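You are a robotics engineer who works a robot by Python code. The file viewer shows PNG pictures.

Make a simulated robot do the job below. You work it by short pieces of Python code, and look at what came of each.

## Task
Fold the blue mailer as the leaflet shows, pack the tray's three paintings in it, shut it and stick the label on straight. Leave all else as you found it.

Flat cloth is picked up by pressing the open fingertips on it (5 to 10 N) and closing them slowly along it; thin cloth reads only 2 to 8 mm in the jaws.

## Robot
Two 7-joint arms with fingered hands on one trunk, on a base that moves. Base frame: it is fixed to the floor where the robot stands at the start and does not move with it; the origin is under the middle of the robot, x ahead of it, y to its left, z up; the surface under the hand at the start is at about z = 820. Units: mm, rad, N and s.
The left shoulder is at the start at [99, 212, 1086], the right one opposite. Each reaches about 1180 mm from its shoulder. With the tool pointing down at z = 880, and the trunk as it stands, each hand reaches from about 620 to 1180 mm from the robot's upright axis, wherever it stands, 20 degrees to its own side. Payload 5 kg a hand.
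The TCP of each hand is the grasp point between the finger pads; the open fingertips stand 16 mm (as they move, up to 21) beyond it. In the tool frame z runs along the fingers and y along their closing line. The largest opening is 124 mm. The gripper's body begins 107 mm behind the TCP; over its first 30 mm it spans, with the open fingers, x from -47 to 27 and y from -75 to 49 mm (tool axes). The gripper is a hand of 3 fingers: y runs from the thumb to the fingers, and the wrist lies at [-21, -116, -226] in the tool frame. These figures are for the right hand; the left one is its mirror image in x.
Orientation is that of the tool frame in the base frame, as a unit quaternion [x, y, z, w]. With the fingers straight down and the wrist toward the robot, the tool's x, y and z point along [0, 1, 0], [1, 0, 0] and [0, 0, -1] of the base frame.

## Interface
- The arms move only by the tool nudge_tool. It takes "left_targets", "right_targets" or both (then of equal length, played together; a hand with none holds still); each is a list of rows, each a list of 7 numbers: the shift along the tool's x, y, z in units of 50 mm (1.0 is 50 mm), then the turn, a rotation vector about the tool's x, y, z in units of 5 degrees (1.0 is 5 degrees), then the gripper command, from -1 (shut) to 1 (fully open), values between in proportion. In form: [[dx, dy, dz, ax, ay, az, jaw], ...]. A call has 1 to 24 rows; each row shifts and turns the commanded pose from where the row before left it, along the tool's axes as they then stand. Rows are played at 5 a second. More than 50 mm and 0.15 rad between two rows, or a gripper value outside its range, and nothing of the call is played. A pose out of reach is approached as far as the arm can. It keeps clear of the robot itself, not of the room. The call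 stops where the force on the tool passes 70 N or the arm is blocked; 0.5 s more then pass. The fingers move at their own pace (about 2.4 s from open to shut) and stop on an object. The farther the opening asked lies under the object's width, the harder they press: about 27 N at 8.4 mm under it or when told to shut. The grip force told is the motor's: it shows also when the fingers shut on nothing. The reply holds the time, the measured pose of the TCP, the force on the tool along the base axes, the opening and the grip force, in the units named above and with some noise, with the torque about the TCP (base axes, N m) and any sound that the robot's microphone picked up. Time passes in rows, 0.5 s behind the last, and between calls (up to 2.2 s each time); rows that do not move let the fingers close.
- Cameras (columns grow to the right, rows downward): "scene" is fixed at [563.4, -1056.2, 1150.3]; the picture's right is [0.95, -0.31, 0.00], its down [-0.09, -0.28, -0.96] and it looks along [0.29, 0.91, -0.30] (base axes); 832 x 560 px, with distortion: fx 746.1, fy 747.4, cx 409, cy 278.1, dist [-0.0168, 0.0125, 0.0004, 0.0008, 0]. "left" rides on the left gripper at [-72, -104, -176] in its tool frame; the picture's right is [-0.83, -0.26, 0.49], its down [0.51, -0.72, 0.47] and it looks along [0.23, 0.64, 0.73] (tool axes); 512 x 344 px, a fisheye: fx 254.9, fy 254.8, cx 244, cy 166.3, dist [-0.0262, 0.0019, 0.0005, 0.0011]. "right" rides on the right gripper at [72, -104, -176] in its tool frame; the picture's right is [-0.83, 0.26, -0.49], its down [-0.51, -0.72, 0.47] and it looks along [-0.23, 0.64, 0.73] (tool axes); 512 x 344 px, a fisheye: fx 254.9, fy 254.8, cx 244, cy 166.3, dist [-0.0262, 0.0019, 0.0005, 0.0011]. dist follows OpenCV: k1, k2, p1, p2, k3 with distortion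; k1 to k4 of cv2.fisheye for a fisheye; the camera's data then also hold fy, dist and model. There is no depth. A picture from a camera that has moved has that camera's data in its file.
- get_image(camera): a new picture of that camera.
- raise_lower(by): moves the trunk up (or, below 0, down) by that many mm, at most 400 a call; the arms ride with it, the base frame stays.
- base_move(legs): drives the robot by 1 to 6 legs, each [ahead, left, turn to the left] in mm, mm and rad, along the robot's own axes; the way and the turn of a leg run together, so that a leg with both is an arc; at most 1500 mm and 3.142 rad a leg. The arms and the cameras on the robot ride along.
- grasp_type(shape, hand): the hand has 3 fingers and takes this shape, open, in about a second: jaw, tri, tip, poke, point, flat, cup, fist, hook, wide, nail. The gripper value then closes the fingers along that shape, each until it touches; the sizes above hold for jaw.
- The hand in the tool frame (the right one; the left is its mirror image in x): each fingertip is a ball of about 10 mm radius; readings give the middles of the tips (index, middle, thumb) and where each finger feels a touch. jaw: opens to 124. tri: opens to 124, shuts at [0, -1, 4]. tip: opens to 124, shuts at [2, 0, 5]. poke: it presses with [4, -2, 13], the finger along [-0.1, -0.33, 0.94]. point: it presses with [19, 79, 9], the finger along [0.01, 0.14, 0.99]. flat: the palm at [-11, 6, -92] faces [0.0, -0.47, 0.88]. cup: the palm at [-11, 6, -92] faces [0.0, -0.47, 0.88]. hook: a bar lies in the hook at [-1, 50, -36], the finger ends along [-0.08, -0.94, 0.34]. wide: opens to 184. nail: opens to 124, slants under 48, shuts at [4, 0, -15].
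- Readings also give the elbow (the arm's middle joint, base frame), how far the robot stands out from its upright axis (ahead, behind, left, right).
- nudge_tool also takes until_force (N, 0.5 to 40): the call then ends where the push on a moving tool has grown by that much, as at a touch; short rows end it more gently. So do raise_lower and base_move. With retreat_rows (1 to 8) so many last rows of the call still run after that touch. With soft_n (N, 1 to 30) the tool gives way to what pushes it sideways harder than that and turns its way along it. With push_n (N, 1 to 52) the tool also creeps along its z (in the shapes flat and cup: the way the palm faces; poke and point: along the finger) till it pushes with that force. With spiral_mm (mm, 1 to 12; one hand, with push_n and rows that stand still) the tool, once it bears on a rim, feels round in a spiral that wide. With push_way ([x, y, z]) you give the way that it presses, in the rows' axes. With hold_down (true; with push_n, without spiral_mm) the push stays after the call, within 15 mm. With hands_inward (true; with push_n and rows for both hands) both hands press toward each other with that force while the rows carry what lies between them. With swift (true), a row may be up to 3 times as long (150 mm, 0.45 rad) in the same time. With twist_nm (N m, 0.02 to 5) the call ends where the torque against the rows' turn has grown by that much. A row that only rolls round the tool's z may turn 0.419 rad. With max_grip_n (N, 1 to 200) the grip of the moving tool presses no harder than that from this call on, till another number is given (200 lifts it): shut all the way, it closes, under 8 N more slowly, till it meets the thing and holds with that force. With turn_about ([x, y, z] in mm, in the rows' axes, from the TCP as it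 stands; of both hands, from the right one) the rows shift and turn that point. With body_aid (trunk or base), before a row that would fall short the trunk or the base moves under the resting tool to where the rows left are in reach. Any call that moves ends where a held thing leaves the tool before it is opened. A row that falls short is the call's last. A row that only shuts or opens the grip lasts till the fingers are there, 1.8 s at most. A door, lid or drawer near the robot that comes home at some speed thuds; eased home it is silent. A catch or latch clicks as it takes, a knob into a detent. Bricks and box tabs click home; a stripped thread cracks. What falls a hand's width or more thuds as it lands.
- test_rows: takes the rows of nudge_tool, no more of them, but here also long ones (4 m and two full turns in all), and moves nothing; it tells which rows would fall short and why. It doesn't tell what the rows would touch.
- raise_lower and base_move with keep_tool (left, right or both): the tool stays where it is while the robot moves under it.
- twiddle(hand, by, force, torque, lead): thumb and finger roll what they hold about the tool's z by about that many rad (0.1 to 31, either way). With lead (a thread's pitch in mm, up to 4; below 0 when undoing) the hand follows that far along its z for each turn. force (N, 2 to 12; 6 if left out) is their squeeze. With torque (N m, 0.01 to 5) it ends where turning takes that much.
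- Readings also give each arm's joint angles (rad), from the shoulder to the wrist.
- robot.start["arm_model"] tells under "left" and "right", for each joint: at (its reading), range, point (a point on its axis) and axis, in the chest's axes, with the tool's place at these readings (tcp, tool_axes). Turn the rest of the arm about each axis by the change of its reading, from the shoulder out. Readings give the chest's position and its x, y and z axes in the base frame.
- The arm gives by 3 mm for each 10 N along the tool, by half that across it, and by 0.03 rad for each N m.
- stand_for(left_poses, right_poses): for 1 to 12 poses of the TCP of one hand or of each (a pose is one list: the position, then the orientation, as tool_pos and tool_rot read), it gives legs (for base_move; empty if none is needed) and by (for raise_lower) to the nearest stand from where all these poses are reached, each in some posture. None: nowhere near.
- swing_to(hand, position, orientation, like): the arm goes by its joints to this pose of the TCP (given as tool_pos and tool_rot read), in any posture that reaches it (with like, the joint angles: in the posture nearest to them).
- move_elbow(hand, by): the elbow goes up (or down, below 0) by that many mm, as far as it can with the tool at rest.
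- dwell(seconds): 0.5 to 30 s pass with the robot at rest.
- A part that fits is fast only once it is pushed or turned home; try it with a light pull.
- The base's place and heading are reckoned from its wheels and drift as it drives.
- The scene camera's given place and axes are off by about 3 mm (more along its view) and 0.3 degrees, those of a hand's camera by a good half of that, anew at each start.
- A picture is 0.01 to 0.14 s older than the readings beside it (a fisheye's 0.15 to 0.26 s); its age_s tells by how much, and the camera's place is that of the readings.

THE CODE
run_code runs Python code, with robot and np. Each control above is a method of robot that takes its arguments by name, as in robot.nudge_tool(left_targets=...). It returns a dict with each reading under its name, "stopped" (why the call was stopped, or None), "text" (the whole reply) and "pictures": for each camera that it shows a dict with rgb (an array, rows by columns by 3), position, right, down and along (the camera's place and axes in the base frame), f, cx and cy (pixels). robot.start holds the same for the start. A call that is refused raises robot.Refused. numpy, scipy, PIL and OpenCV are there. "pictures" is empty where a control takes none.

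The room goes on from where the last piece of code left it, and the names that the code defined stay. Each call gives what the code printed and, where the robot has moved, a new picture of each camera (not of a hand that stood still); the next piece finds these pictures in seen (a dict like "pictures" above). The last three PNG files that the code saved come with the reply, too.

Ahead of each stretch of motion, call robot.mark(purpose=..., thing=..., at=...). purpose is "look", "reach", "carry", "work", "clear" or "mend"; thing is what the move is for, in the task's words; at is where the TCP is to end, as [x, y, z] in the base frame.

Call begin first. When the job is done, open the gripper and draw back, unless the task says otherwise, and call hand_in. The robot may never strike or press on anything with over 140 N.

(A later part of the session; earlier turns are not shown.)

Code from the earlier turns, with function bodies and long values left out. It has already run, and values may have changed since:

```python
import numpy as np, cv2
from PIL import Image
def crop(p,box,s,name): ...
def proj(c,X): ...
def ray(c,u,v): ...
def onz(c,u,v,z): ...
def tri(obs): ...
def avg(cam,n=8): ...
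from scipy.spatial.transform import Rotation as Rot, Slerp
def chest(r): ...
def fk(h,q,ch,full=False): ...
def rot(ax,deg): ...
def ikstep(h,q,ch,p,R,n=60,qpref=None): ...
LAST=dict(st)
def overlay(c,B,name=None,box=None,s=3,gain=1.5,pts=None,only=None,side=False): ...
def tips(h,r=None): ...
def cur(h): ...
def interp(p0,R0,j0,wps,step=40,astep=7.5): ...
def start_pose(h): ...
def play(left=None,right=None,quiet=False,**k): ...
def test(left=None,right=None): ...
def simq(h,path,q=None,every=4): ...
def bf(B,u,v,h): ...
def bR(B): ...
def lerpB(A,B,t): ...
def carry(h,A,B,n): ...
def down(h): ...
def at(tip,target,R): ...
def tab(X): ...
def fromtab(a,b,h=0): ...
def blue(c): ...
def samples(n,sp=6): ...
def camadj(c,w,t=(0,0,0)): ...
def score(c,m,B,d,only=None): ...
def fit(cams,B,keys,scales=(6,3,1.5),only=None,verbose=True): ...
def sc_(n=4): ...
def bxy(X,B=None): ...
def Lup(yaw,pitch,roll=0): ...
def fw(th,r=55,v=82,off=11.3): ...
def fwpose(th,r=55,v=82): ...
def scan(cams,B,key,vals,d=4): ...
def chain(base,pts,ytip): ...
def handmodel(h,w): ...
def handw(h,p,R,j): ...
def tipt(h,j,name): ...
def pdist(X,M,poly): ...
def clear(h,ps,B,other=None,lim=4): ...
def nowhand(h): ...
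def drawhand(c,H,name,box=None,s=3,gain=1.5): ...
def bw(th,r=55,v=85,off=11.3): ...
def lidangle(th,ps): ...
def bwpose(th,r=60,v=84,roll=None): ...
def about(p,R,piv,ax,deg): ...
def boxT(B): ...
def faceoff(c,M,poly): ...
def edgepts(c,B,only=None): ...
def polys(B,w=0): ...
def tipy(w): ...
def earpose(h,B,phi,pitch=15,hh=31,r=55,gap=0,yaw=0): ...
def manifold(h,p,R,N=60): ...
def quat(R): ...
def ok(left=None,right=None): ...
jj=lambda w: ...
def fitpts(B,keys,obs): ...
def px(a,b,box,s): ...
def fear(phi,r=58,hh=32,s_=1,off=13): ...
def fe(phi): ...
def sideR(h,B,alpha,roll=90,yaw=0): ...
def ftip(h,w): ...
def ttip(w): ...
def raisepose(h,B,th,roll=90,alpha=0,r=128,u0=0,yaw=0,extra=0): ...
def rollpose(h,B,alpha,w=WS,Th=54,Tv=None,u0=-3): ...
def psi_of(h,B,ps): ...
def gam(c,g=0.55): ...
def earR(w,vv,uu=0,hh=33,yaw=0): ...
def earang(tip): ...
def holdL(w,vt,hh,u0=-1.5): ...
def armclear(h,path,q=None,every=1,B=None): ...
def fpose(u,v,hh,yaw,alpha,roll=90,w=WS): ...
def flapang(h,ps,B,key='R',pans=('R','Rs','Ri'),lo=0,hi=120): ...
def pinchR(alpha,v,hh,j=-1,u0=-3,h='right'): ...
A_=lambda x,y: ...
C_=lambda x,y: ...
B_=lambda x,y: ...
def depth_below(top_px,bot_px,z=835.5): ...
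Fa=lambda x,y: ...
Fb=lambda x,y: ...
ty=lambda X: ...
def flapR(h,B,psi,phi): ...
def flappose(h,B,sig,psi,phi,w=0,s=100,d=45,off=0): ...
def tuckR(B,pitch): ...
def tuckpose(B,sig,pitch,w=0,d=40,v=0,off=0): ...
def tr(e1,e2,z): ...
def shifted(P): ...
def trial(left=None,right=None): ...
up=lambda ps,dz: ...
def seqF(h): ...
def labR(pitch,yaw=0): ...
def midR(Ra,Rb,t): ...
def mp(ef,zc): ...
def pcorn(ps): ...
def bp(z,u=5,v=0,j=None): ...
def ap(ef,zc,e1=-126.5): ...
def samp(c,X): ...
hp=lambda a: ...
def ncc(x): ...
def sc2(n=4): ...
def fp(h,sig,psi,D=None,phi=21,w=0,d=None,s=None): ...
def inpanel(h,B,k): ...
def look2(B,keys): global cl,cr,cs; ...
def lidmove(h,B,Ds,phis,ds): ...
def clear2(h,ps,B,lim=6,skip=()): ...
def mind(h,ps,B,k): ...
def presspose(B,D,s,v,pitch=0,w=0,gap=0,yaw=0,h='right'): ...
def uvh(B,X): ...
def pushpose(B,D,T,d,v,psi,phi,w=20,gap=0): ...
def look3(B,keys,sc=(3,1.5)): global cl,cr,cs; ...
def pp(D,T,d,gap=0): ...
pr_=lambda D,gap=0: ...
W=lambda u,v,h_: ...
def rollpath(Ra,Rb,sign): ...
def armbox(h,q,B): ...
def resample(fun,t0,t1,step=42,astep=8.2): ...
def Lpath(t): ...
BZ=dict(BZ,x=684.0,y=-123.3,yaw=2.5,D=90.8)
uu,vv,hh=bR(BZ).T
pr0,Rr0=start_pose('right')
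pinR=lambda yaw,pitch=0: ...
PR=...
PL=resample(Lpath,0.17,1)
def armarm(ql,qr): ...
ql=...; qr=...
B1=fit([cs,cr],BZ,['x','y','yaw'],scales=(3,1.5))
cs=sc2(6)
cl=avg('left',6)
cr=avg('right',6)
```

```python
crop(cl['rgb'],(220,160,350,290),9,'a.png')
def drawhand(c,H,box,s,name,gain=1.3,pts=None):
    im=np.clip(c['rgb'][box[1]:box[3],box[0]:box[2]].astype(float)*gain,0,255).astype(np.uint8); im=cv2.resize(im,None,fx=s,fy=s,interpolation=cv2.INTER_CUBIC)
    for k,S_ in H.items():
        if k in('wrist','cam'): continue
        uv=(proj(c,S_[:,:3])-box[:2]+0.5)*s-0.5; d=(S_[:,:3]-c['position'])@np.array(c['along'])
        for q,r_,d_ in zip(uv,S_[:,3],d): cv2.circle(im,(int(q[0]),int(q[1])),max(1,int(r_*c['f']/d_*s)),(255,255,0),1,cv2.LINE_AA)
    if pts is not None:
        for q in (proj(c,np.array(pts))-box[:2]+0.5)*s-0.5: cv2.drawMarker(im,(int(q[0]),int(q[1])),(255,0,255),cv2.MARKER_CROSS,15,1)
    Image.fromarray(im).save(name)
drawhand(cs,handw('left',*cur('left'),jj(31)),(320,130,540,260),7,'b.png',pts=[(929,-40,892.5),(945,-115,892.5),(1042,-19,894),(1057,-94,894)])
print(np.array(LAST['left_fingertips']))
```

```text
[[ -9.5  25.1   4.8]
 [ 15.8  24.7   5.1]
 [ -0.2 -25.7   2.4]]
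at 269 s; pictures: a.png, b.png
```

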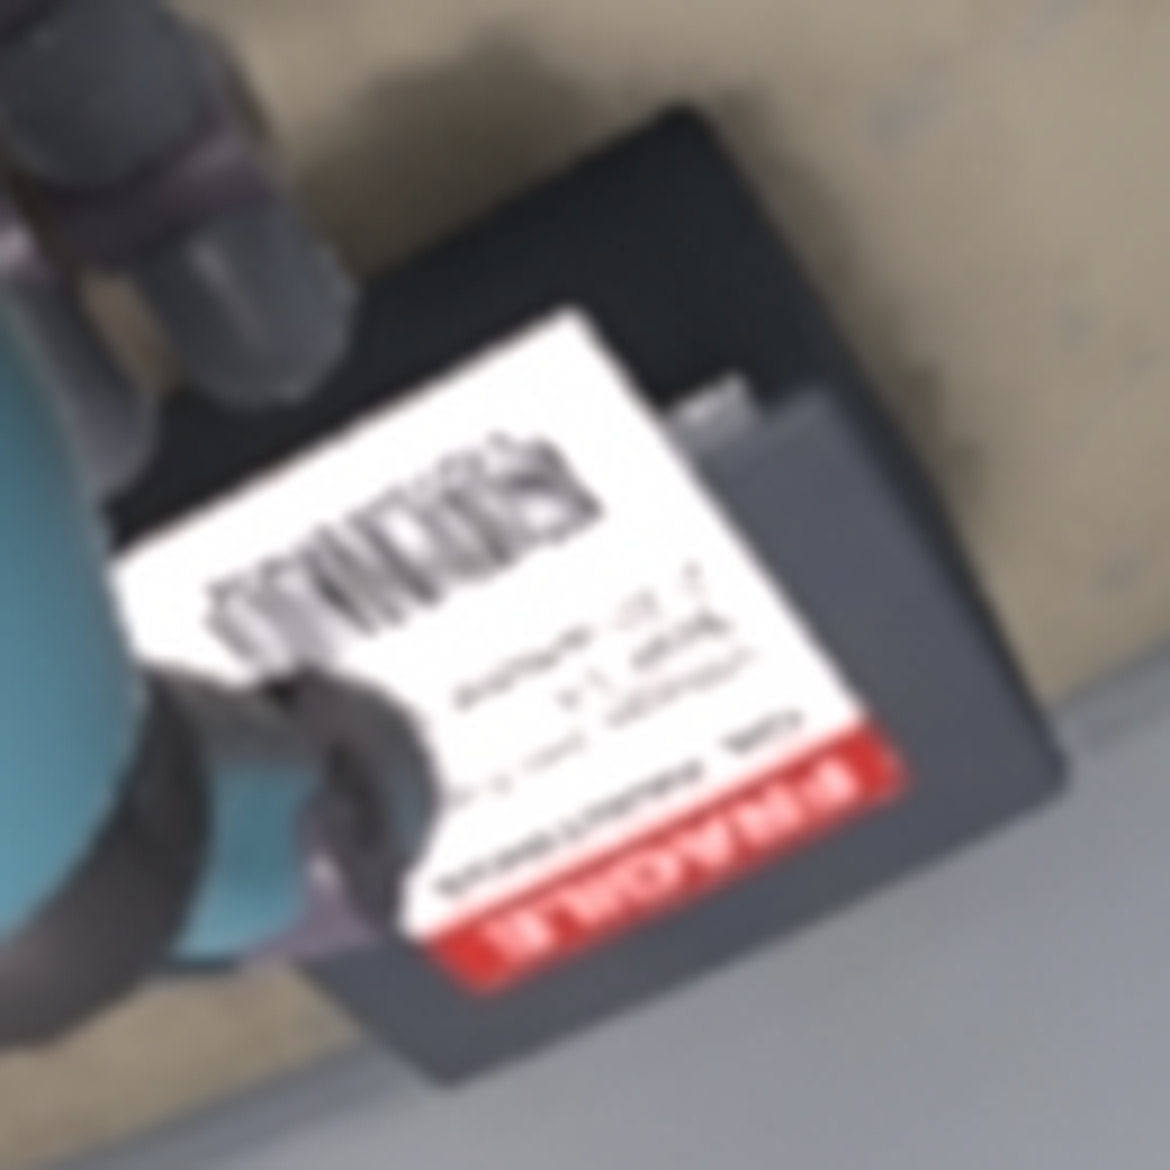

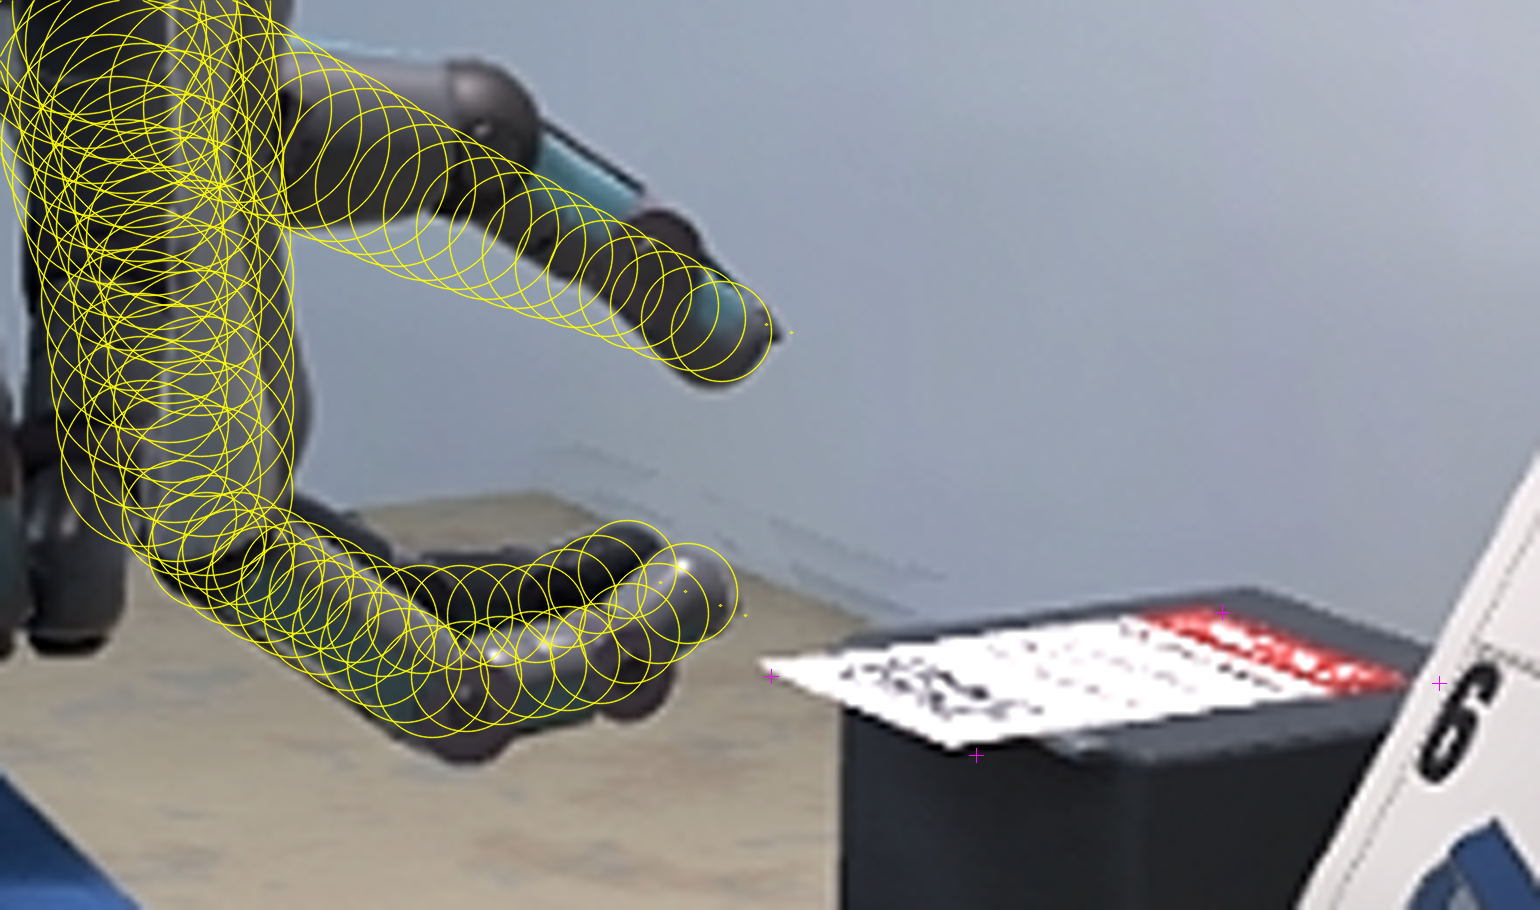

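```python
LC={}
for n,a,b in (('NL',(283.06,193.4),(427.6,224.2)),('NR',(231.7,222.5),(455.5,236.6)),('FL',(320.6,246.7),(489.8,216.2)),('FR',(273.06,270.4),(521.2,226.9))):
    X,e=tri([(cl,*a),(cs,*b)]); LC[n]=X; print(n,X.round(1),e)
for n,a in (('NL',(283.06,193.4)),('NR',(231.7,222.5)),('FL',(320.6,246.7)),('FR',(273.06,270.4))): print(n,onz(cl,*a,895).round(1))
for n,a in (('peel front',(220+738/9-.5,160+372/9-.5)),('block top corner',(220+835/9-.5,160+385/9-.5)),('block far corner',(220+1072/9-.5,160+785/9-.5))): print(n,onz(cl,*a,894).round(1))
print('block foot',onz(cl,220+690/9-.5,160+98/9-.5,819.5).round(1))
d=(LC['FL']+LC['FR']-LC['NL']-LC['NR'])/2; print(np.linalg.norm(d),np.degrees(np.arctan2(d[1],d[0])),np.linalg.norm(LC['NL']-LC['NR']),np.linalg.norm(LC['FL']-LC['FR']))
# joints of the middle finger in the tool frame
p,R=cur('left')
for n,(a,b) in (('knuckle',(466,712)),('distal',(630,674)),('tip',(688,592)),('base',(205,545)),('thumb j1',(490,118)),('thumb j2',(660,258))):
    w=ray(cs,320+a/7-.5,130+b/7-.5); o=cs['position']; x0=16 if 'thumb' not in n else 0
    t=(x0+(0 if n in('tip','base') else 6)-(o-p)@R[:,0])/(w@R[:,0]); print(n,((o+t*w-p)@R).round(1))
```

```text
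NL [927.2 -34.9 894.5] [array([0.1, 0.2]), array([-0.1,  0.1])]
NR [ 944.  -103.5  890.9] [array([0.1, 0.3]), array([-0.2,  0.2])]
FL [1037.5  -14.9  896.1] [array([-0.3, -1.1]), array([ 0.6, -0.8])]
FR [1053.7  -89.9  895.3] [array([-0.3, -1.1]), array([ 0.7, -1. ])]
NL [926.5 -34.9 895. ]
NR [ 939.9 -101.9  895. ]
FL [1041.6  -14.9  895. ]
FR [1057.   -90.5  895. ]
peel front [947.5 -18.9 894. ]
block top corner [956.   -7.7 894. ]
block far corner [1060.1   10.   894. ]
block foot [958.8  -9.1 819.5]
111.3215790578828 8.708074848107065 70.70829601957081 76.7106583553377
knuckle [ 22.   59.  -36.7]
distal [22.  43.4 -3.8]
tip [16.  25.2  7. ]
base [ 16.   42.  -97.9]
thumb j1 [  6.  -50.3 -61.4]
thumb j2 [  6.  -35.3 -16.2]
at 269 s; pictures: none, as the robot has not moved
```

```python
LFRONT=np.array([933.7,-71.8,894.7]); RLB=rot([0,0,1],10.6)
LP=lambda a,dz,pitch,w:(LFRONT+RLB@[a,0,dz],labR(pitch),jj(w))
PL=[LP(-35,38,14,27),LP(-29,18,8,23),LP(-22,4,3,22),LP(-10,0.5,2,22),LP(1,0.3,2,21),LP(6,0.3,2,20),LP(6.5,0.3,2,20)]
for a in PL: print(a[0].round(0),clear('left',a,BZ,lim=18))
if ok(left=PL):
    robot.mark(purpose='reach',thing='label',at=list(map(float,PL[-1][0])))
    r=play(left=PL,max_grip_n=10)
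    cs=sc2(6); cl=avg('left',6)
    crop(np.clip(cl['rgb']*1.0,0,255).astype(np.uint8),(170,130,380,330),6,'a.png')
    crop(np.clip(cs['rgb']*1.3,0,255).astype(np.uint8),(350,170,540,300),8,'b.png')
    print((tips('left')-LFRONT)@RLB)
```

```text
[899. -78. 933.] []
[905. -77. 913.] []
[912. -76. 899.] ['middle-TABLE 17']
[924. -74. 895.] ['middle-TABLE 13']
[935. -72. 895.] ['middle-TABLE 13']
[940. -71. 895.] ['middle-TABLE 13']
[940. -71. 895.] ['middle-TABLE 13']
t=271.1 stopped=None
 left pos [938.4, -71.6, 896.6] F [-0.1, 0.1, 0.2] w 21.3 g 0.2 elbow [411.6, 179.3, 1035.8] q [ 2.1   0.31 -1.55  1.35  0.65 -1.15 -1.9 ]
 right pos [705.7, -307.0, 988.3] F [-0.3, -0.3, -0.2] w 0.0 g 19.8 elbow [423.6, -714.1, 999.2] q [ 1.87  0.85 -0.81  1.74  1.56 -1.46 -0.21]
  | left joints allow a turn about the tool's z of: [2.269, -6.283]
[[  9.63   8.43 -17.77]
 [  8.98 -15.47 -18.88]
 [  8.14  -0.31  21.89]]
at 271 s; pictures: scene, left, a.png, b.png
```

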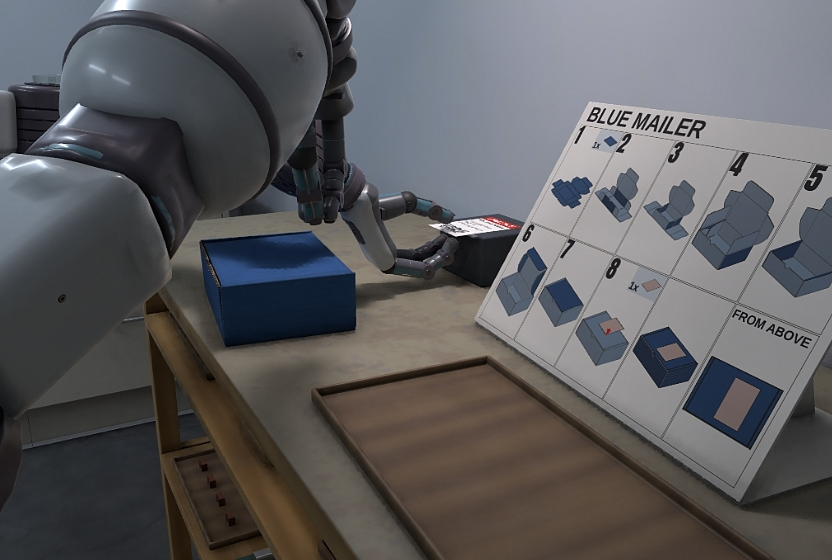

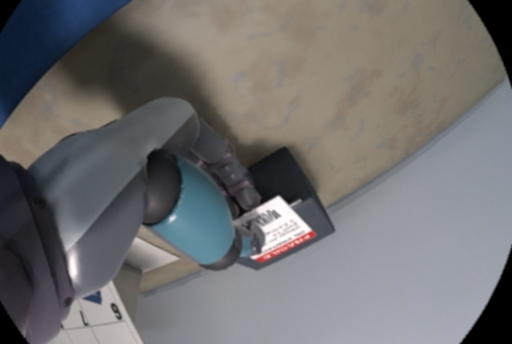

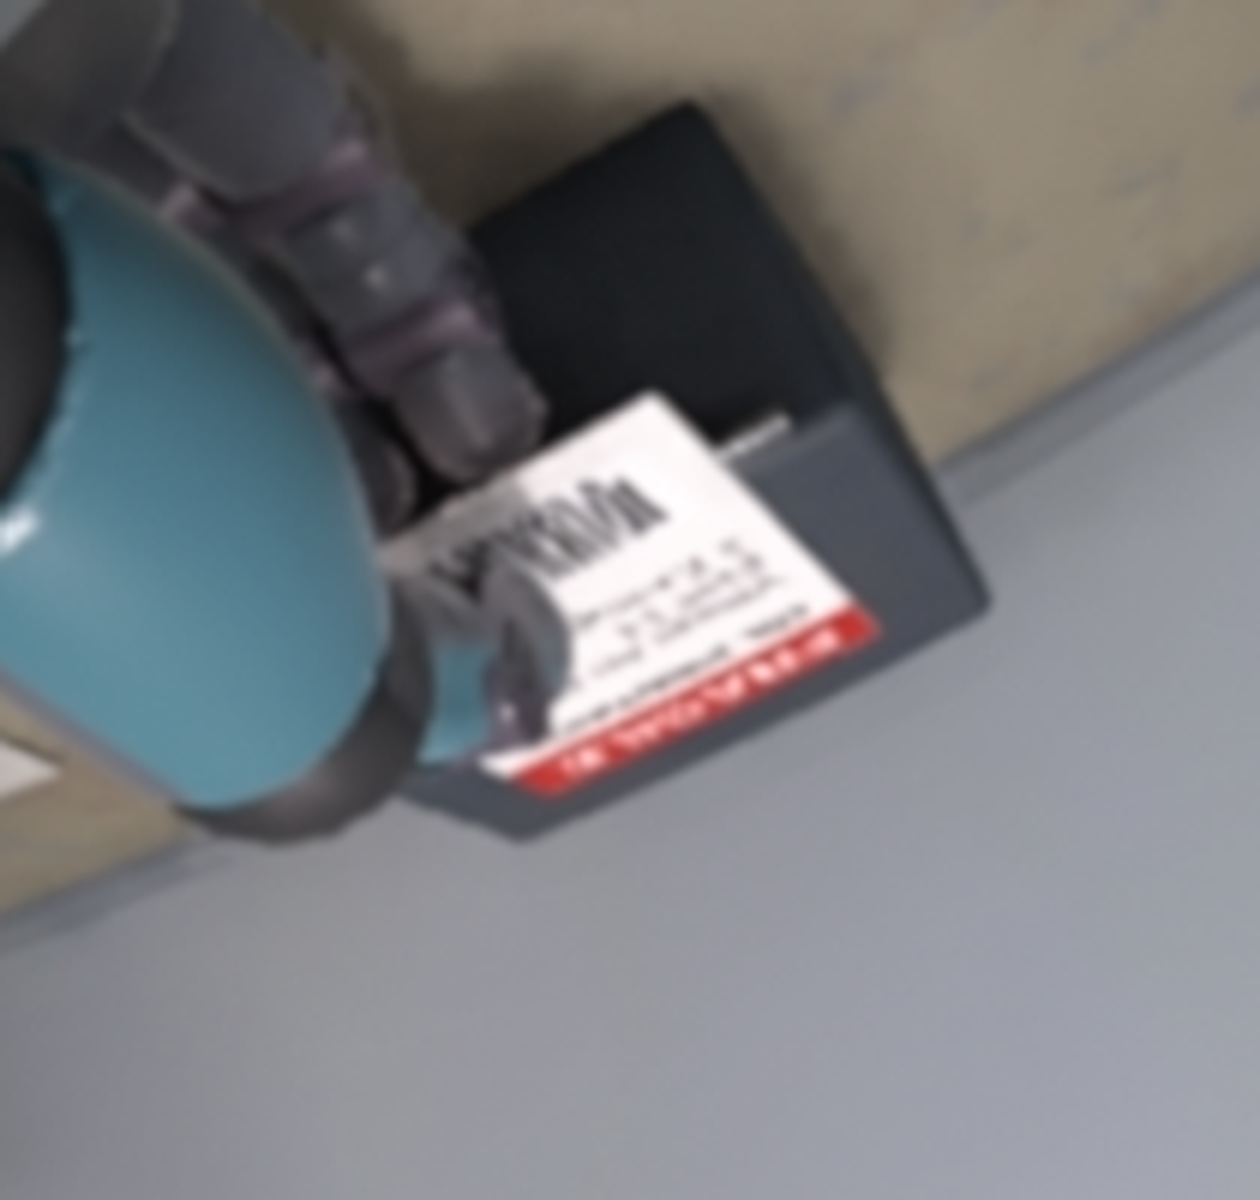

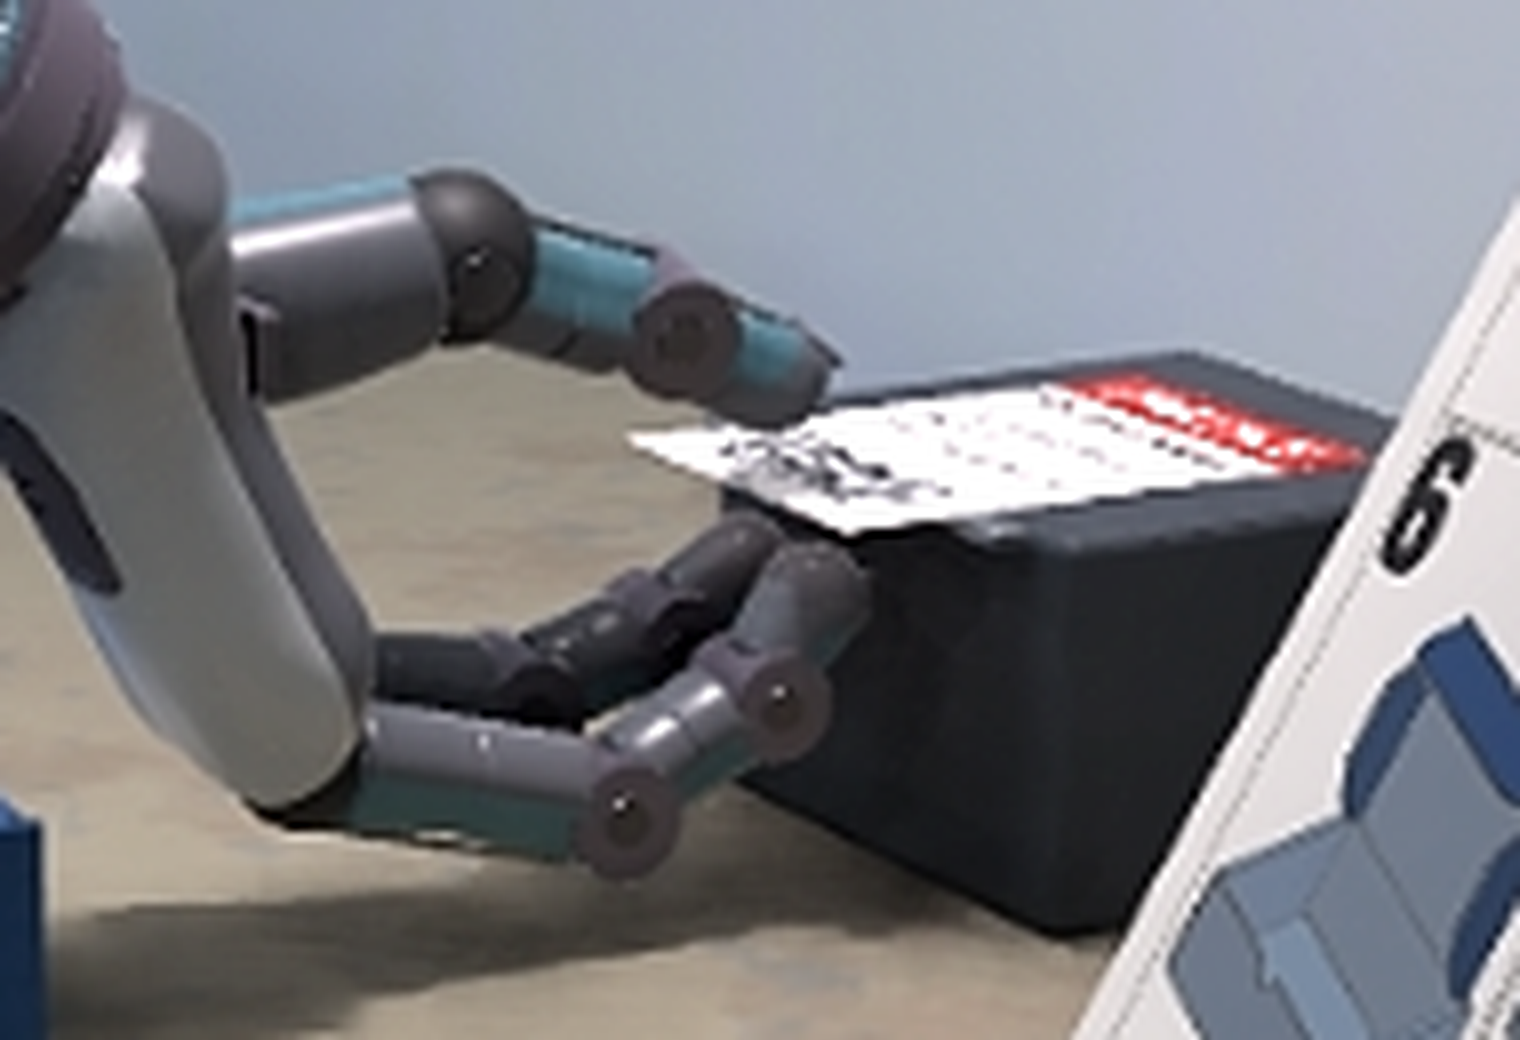

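```python
a=LP(9,-1.2,2,12); b=LP(9,-1.2,2,0)
robot.mark(purpose='reach',thing='label',at=list(map(float,b[0])))
r=play(left=[a,b,b],max_grip_n=10)
print((tips('left')-LFRONT)@RLB)
if r['left_grip_width']<2:
    PL=[LP(7,2,2,0),LP(3,6,2,0),LP(-2,12,2,0),LP(-3,13,2,0)]
    robot.mark(purpose='carry',thing='label',at=list(map(float,PL[-1][0])))
    r=play(left=PL,until_force=8)
cs=sc2(6); cl=avg('left',6)
crop(np.clip(cl['rgb']*1.0,0,255).astype(np.uint8),(170,130,380,330),6,'a.png')
crop(np.clip(cs['rgb']*1.3,0,255).astype(np.uint8),(350,170,540,300),8,'b.png')
```

```text
t=272.8 stopped=None
 left pos [941.8, -70.8, 895.3] F [0.0, -0.2, 0.1] w 0.1 g 10.0 elbow [411.7, 176.4, 1036.1] q [ 2.1   0.31 -1.55  1.34  0.65 -1.14 -1.9 ]
 right pos [705.7, -307.1, 988.3] F [0.1, -0.3, 0.0] w 0.0 g 19.7 elbow [423.6, -714.1, 999.2] q [ 1.87  0.85 -0.81  1.74  1.56 -1.46 -0.21]
  | left_mean force: [-0.13, -0.05, -0.31]
  | left_touch: [[-9.1, 0.5, 3.7], [16.2, -0.1, 4.9], [-0.2, -0.1, 3.6]]
  | right_mean force: [-0.3, -0.17, -0.09]
  | left joints allow a turn about the tool's z of: [2.269, -6.283]
[[ 12.71   8.4   -6.75]
 [ 12.83 -15.3   -8.38]
 [ 11.45  -0.32   9.39]]
t=274.1 stopped=None
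 left pos [930.5, -72.3, 909.0] F [-0.1, 0.2, 0.0] w 0.1 g 10.2 elbow [407.7, 184.5, 1045.4] q [ 2.12  0.33 -1.56  1.38  0.66 -1.17 -1.89]
 right pos [705.8, -307.0, 988.2] F [0.0, 0.8, 0.3] w 0.0 g 19.7 elbow [423.6, -714.1, 999.2] q [ 1.87  0.85 -0.81  1.74  1.56 -1.46 -0.21]
  | left_touch: [[-8.7, 0.2, 4.3], [16.3, 0.4, 4.2], [-0.3, -1.2, 4.3]]
  | left joints allow a turn about the tool's z of: [2.269, -6.283]
at 274 s; pictures: scene, left, a.png, b.png
```

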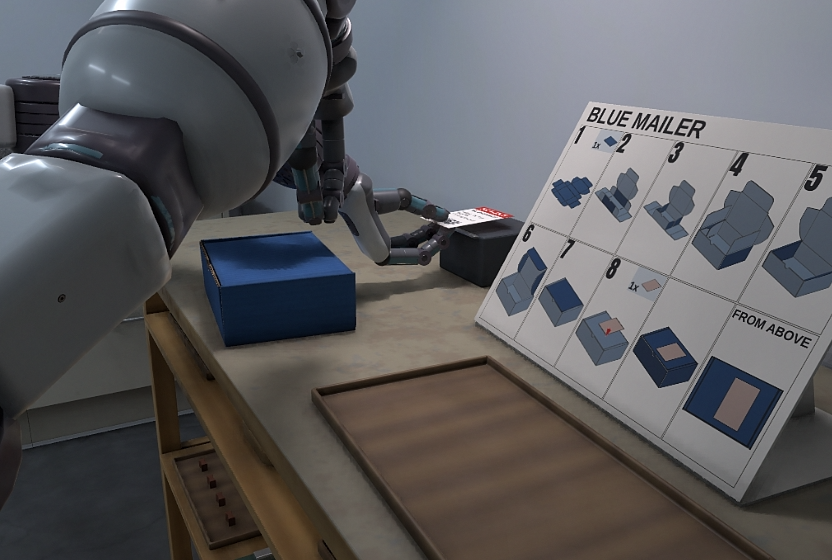

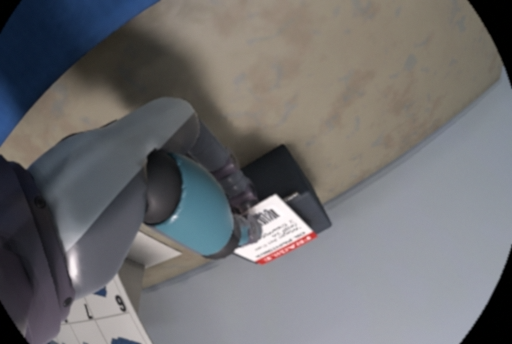

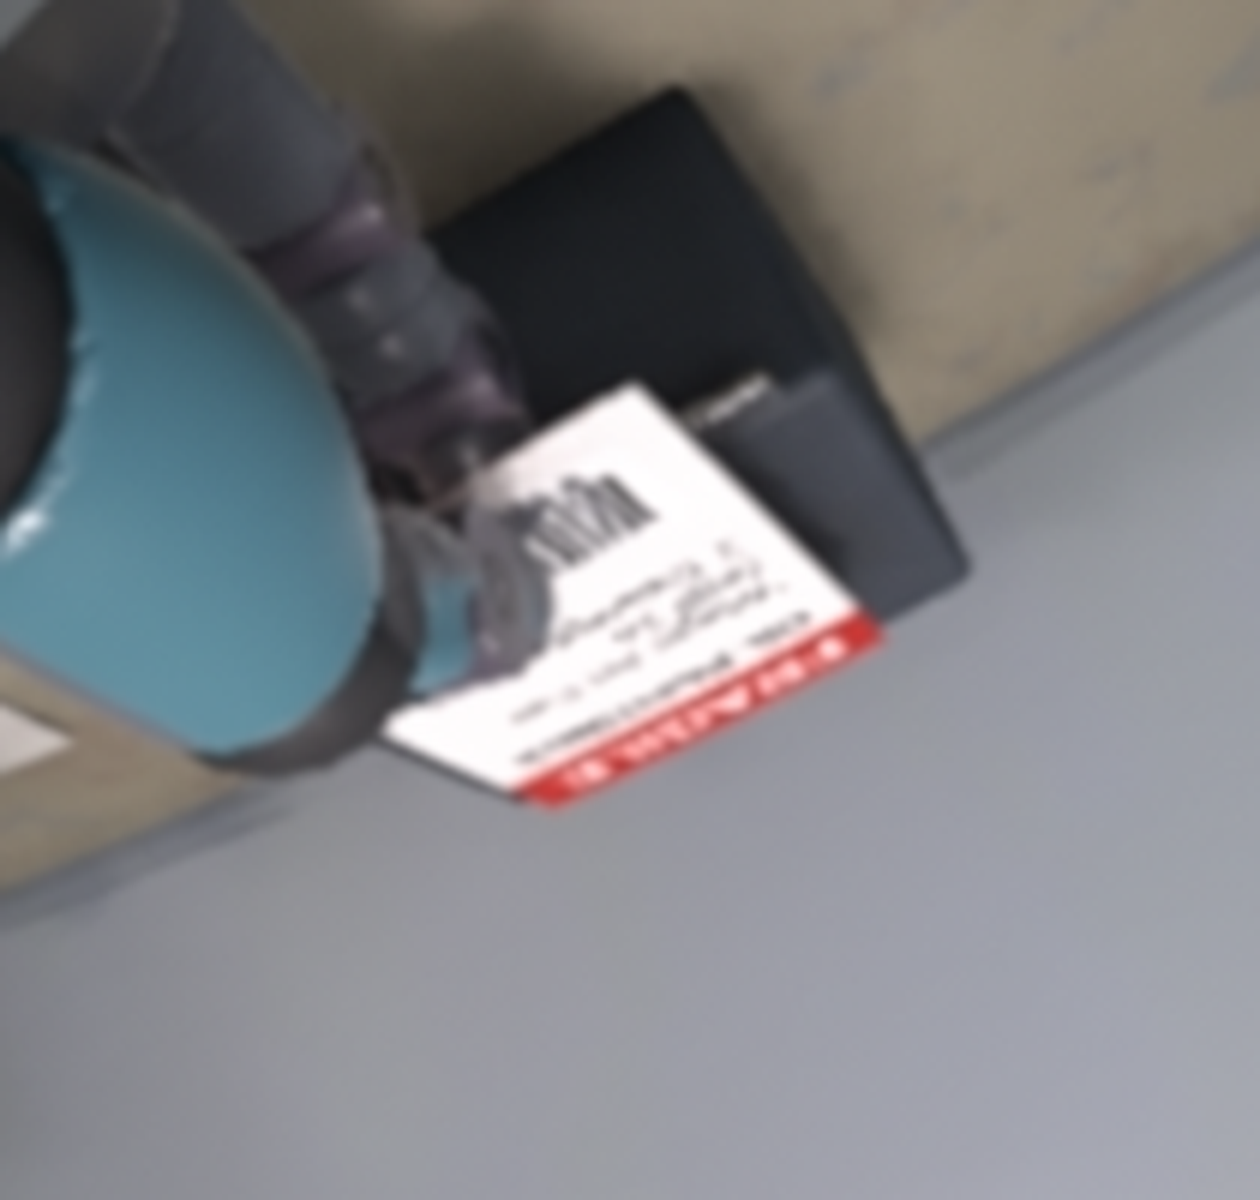

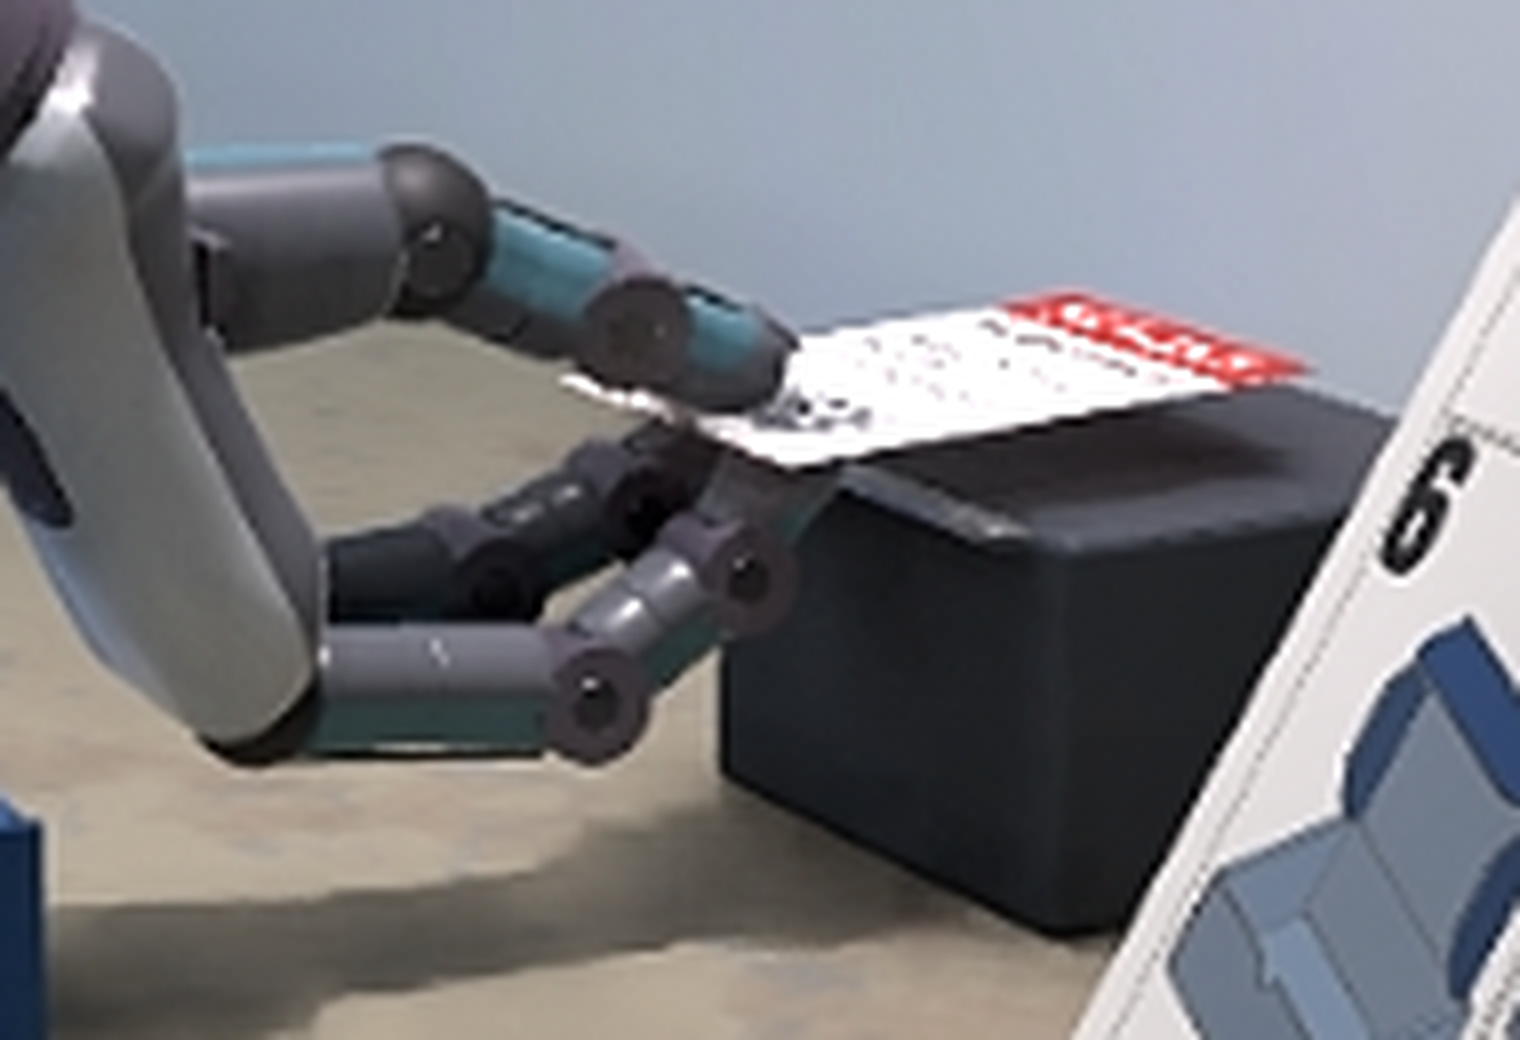

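```python
from scipy.optimize import least_squares
def px(org,s,q): return (org[0]+q[0]/s-.5,org[1]+q[1]/s-.5)
def rectfit(obs,x0,size=None,free=None):
    C={'NL':(-1,1),'NR':(-1,-1),'FL':(1,1),'FR':(1,-1)}
    def pts(x): 
        R=rot([0,0,1],x[3])@rot([0,1,0],x[4])@rot([1,0,0],x[5]); L,W_=size if size else x[6:8]
        return {k:x[:3]+R@[a*L/2,b*W_/2,0] for k,(a,b) in C.items()},R
    def f(x):
        Pp,R=pts(x); return np.concatenate([proj(c,Pp[k])-q for c,k,q in obs])
    s=least_squares(f,np.array(x0,float)); print('x',s.x.round(1),'res',np.abs(s.fun).max().round(1)); return s.x,*pts(s.x)
obs=[(cl,k,px((170,130),6,q)) for k,q in (('NL',(634,378)),('FL',(890,635)),('FR',(553,813)))]+[(cs,k,px((350,170),8,q)) for k,q in (('NL',(555,378)),('NR',(787,467)),('FL',(1078,287)),('FR',(1315,369)))]
x,Pp,Rlab=rectfit(obs,[980,-63,910,10,0,0,113,75])
p,R=cur('left'); print({k:((v-p)@R).round(1) for k,v in Pp.items()})
LAB_T=((x[:3]-p)@R,R.T@Rlab); print(LAB_T[0],Rot.from_matrix((labR(0).T@RLB).T@LAB_T[1]).as_euler('ZYX',degrees=True))
cr=avg('right',8)
crop(np.clip(cr['rgb']*1.5,0,255).astype(np.uint8),(110,50,260,220),8,'a.png')
crop(np.clip(cs['rgb']*1.5,0,255).astype(np.uint8),(190,220,370,355),8,'b.png')
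```

```text
x [976.7 -64.9 910.   11.4  -2.4  -0.1 114.5  76.8] res 0.7
{'NL': array([-36.3,   1.9, -11. ]), 'NR': array([40.4,  1.6, -9.8]), 'FL': array([-38.1,  -6.8, 103.2]), 'FR': array([ 38.7,  -7.1, 104.3])}
[ 1.18 -2.6  46.69] [ 0.89 -4.34 -0.23]
at 274 s; pictures: a.png, b.png
```

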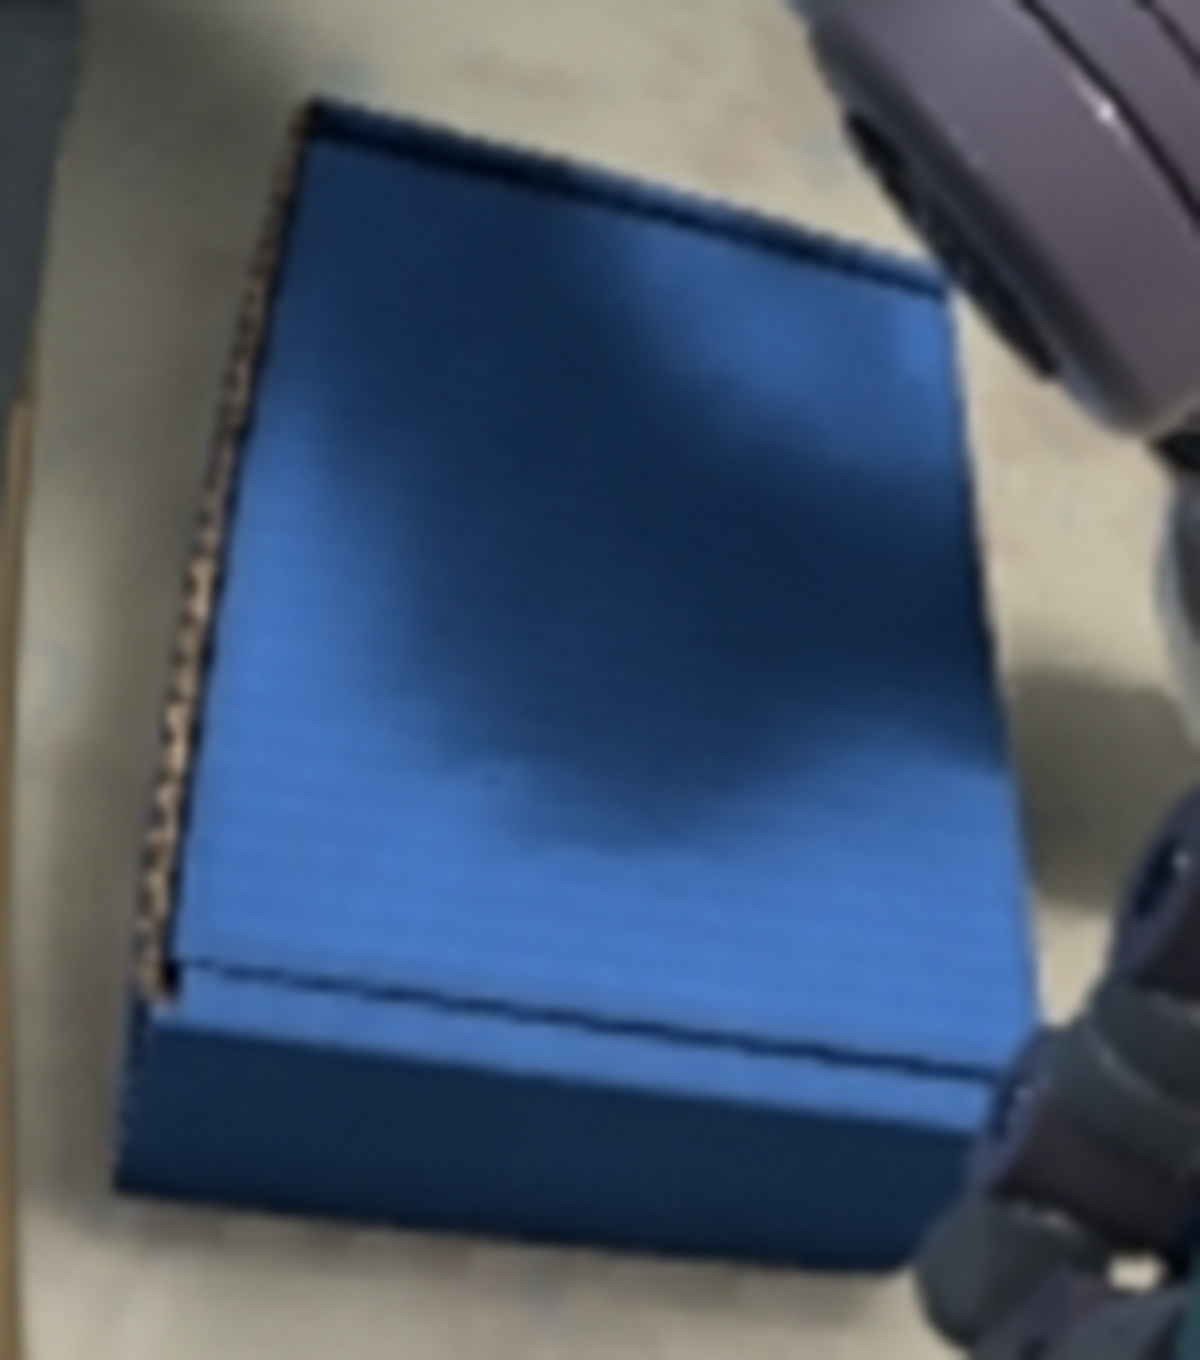

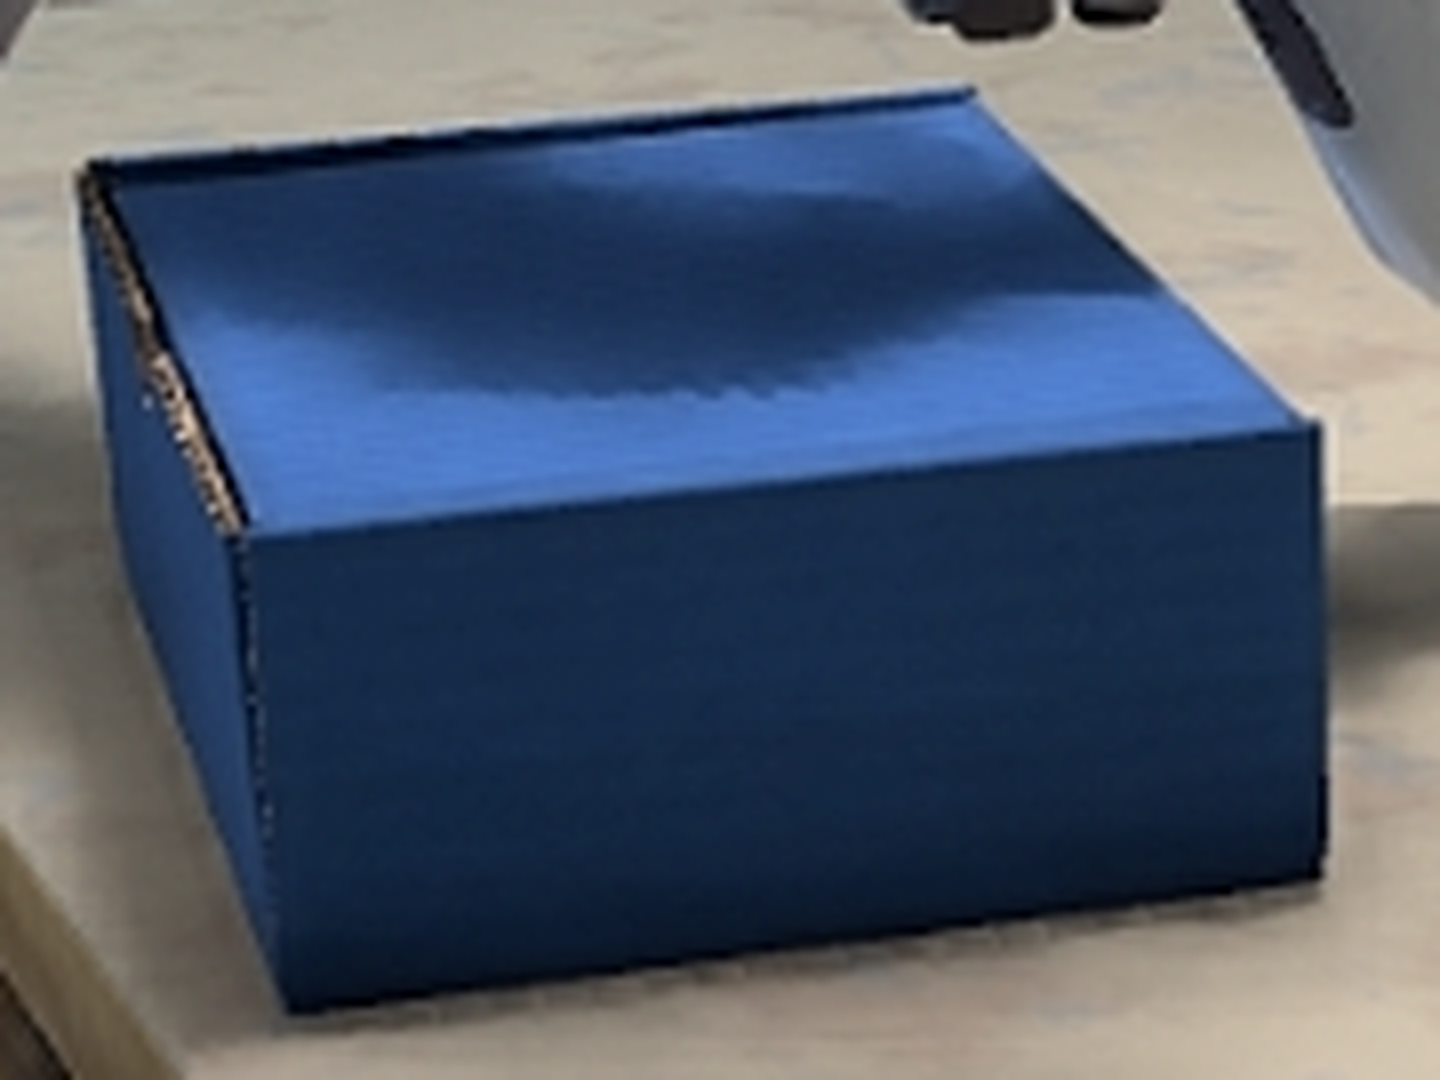

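```python
obs=[(cr,k,px((110,50),8,q)) for k,q in (('NL',(308,95)),('FL',(950,268)),('NR',(150,1015)))]+[(cs,k,px((190,220),8,q)) for k,q in (('NL',(86,160)),('FL',(977,86)),('NR',(245,541)),('FR',(1322,422)))]
xb,Pb,Rb=rectfit(obs,[684,-123,894,2.5,0,0,154,220])
for k,q in (('NL',(308,95)),('FL',(950,268)),('NR',(150,1015))): print('right',k,onz(cr,*px((110,50),8,q),894).round(1))
for k,q in (('NL',(86,160)),('FL',(977,86)),('NR',(245,541)),('FR',(1322,422))): print('scene',k,onz(cs,*px((190,220),8,q),894).round(1))
print('lid front right corner',tri([(cr,*px((110,50),8,(178,960)))]+[(cs,*px((190,220),8,(240,503)))]))
print('lid left edge front',tri([(cr,*px((110,50),8,(312,135)))]+[(cs,*px((190,220),8,(115,190)))]))
B1=fit([cs,cr],dict(BZ,D=91),['x','y','yaw'],scales=(2,1.2))
```

```text
x [ 684.2 -125.6  892.8    2.5   -0.1    0.1  154.8  216.7] res 1.7
right NL [601.  -23.6 894. ]
right FL [752.8 -14.8 894. ]
right NR [ 611.1 -238.   894. ]
scene NL [603.2 -21.5 894. ]
scene FL [757.9 -16.6 894. ]
scene NR [ 611.2 -242.5  894. ]
scene FR [ 765.5 -234.2  894. ]
lid front right corner (array([ 612.86, -228.79,  895.22]), [array([-0.9, -0.2]), array([ 1. , -0.1])])
lid left edge front (array([605.81, -33.44, 891.49]), [array([0.7, 0.2]), array([-1.,  0.])])
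{'x': 683.9, 'y': -123.4, 'yaw': 1.9} score 255
at 274 s; pictures: none, as the robot has not moved
```

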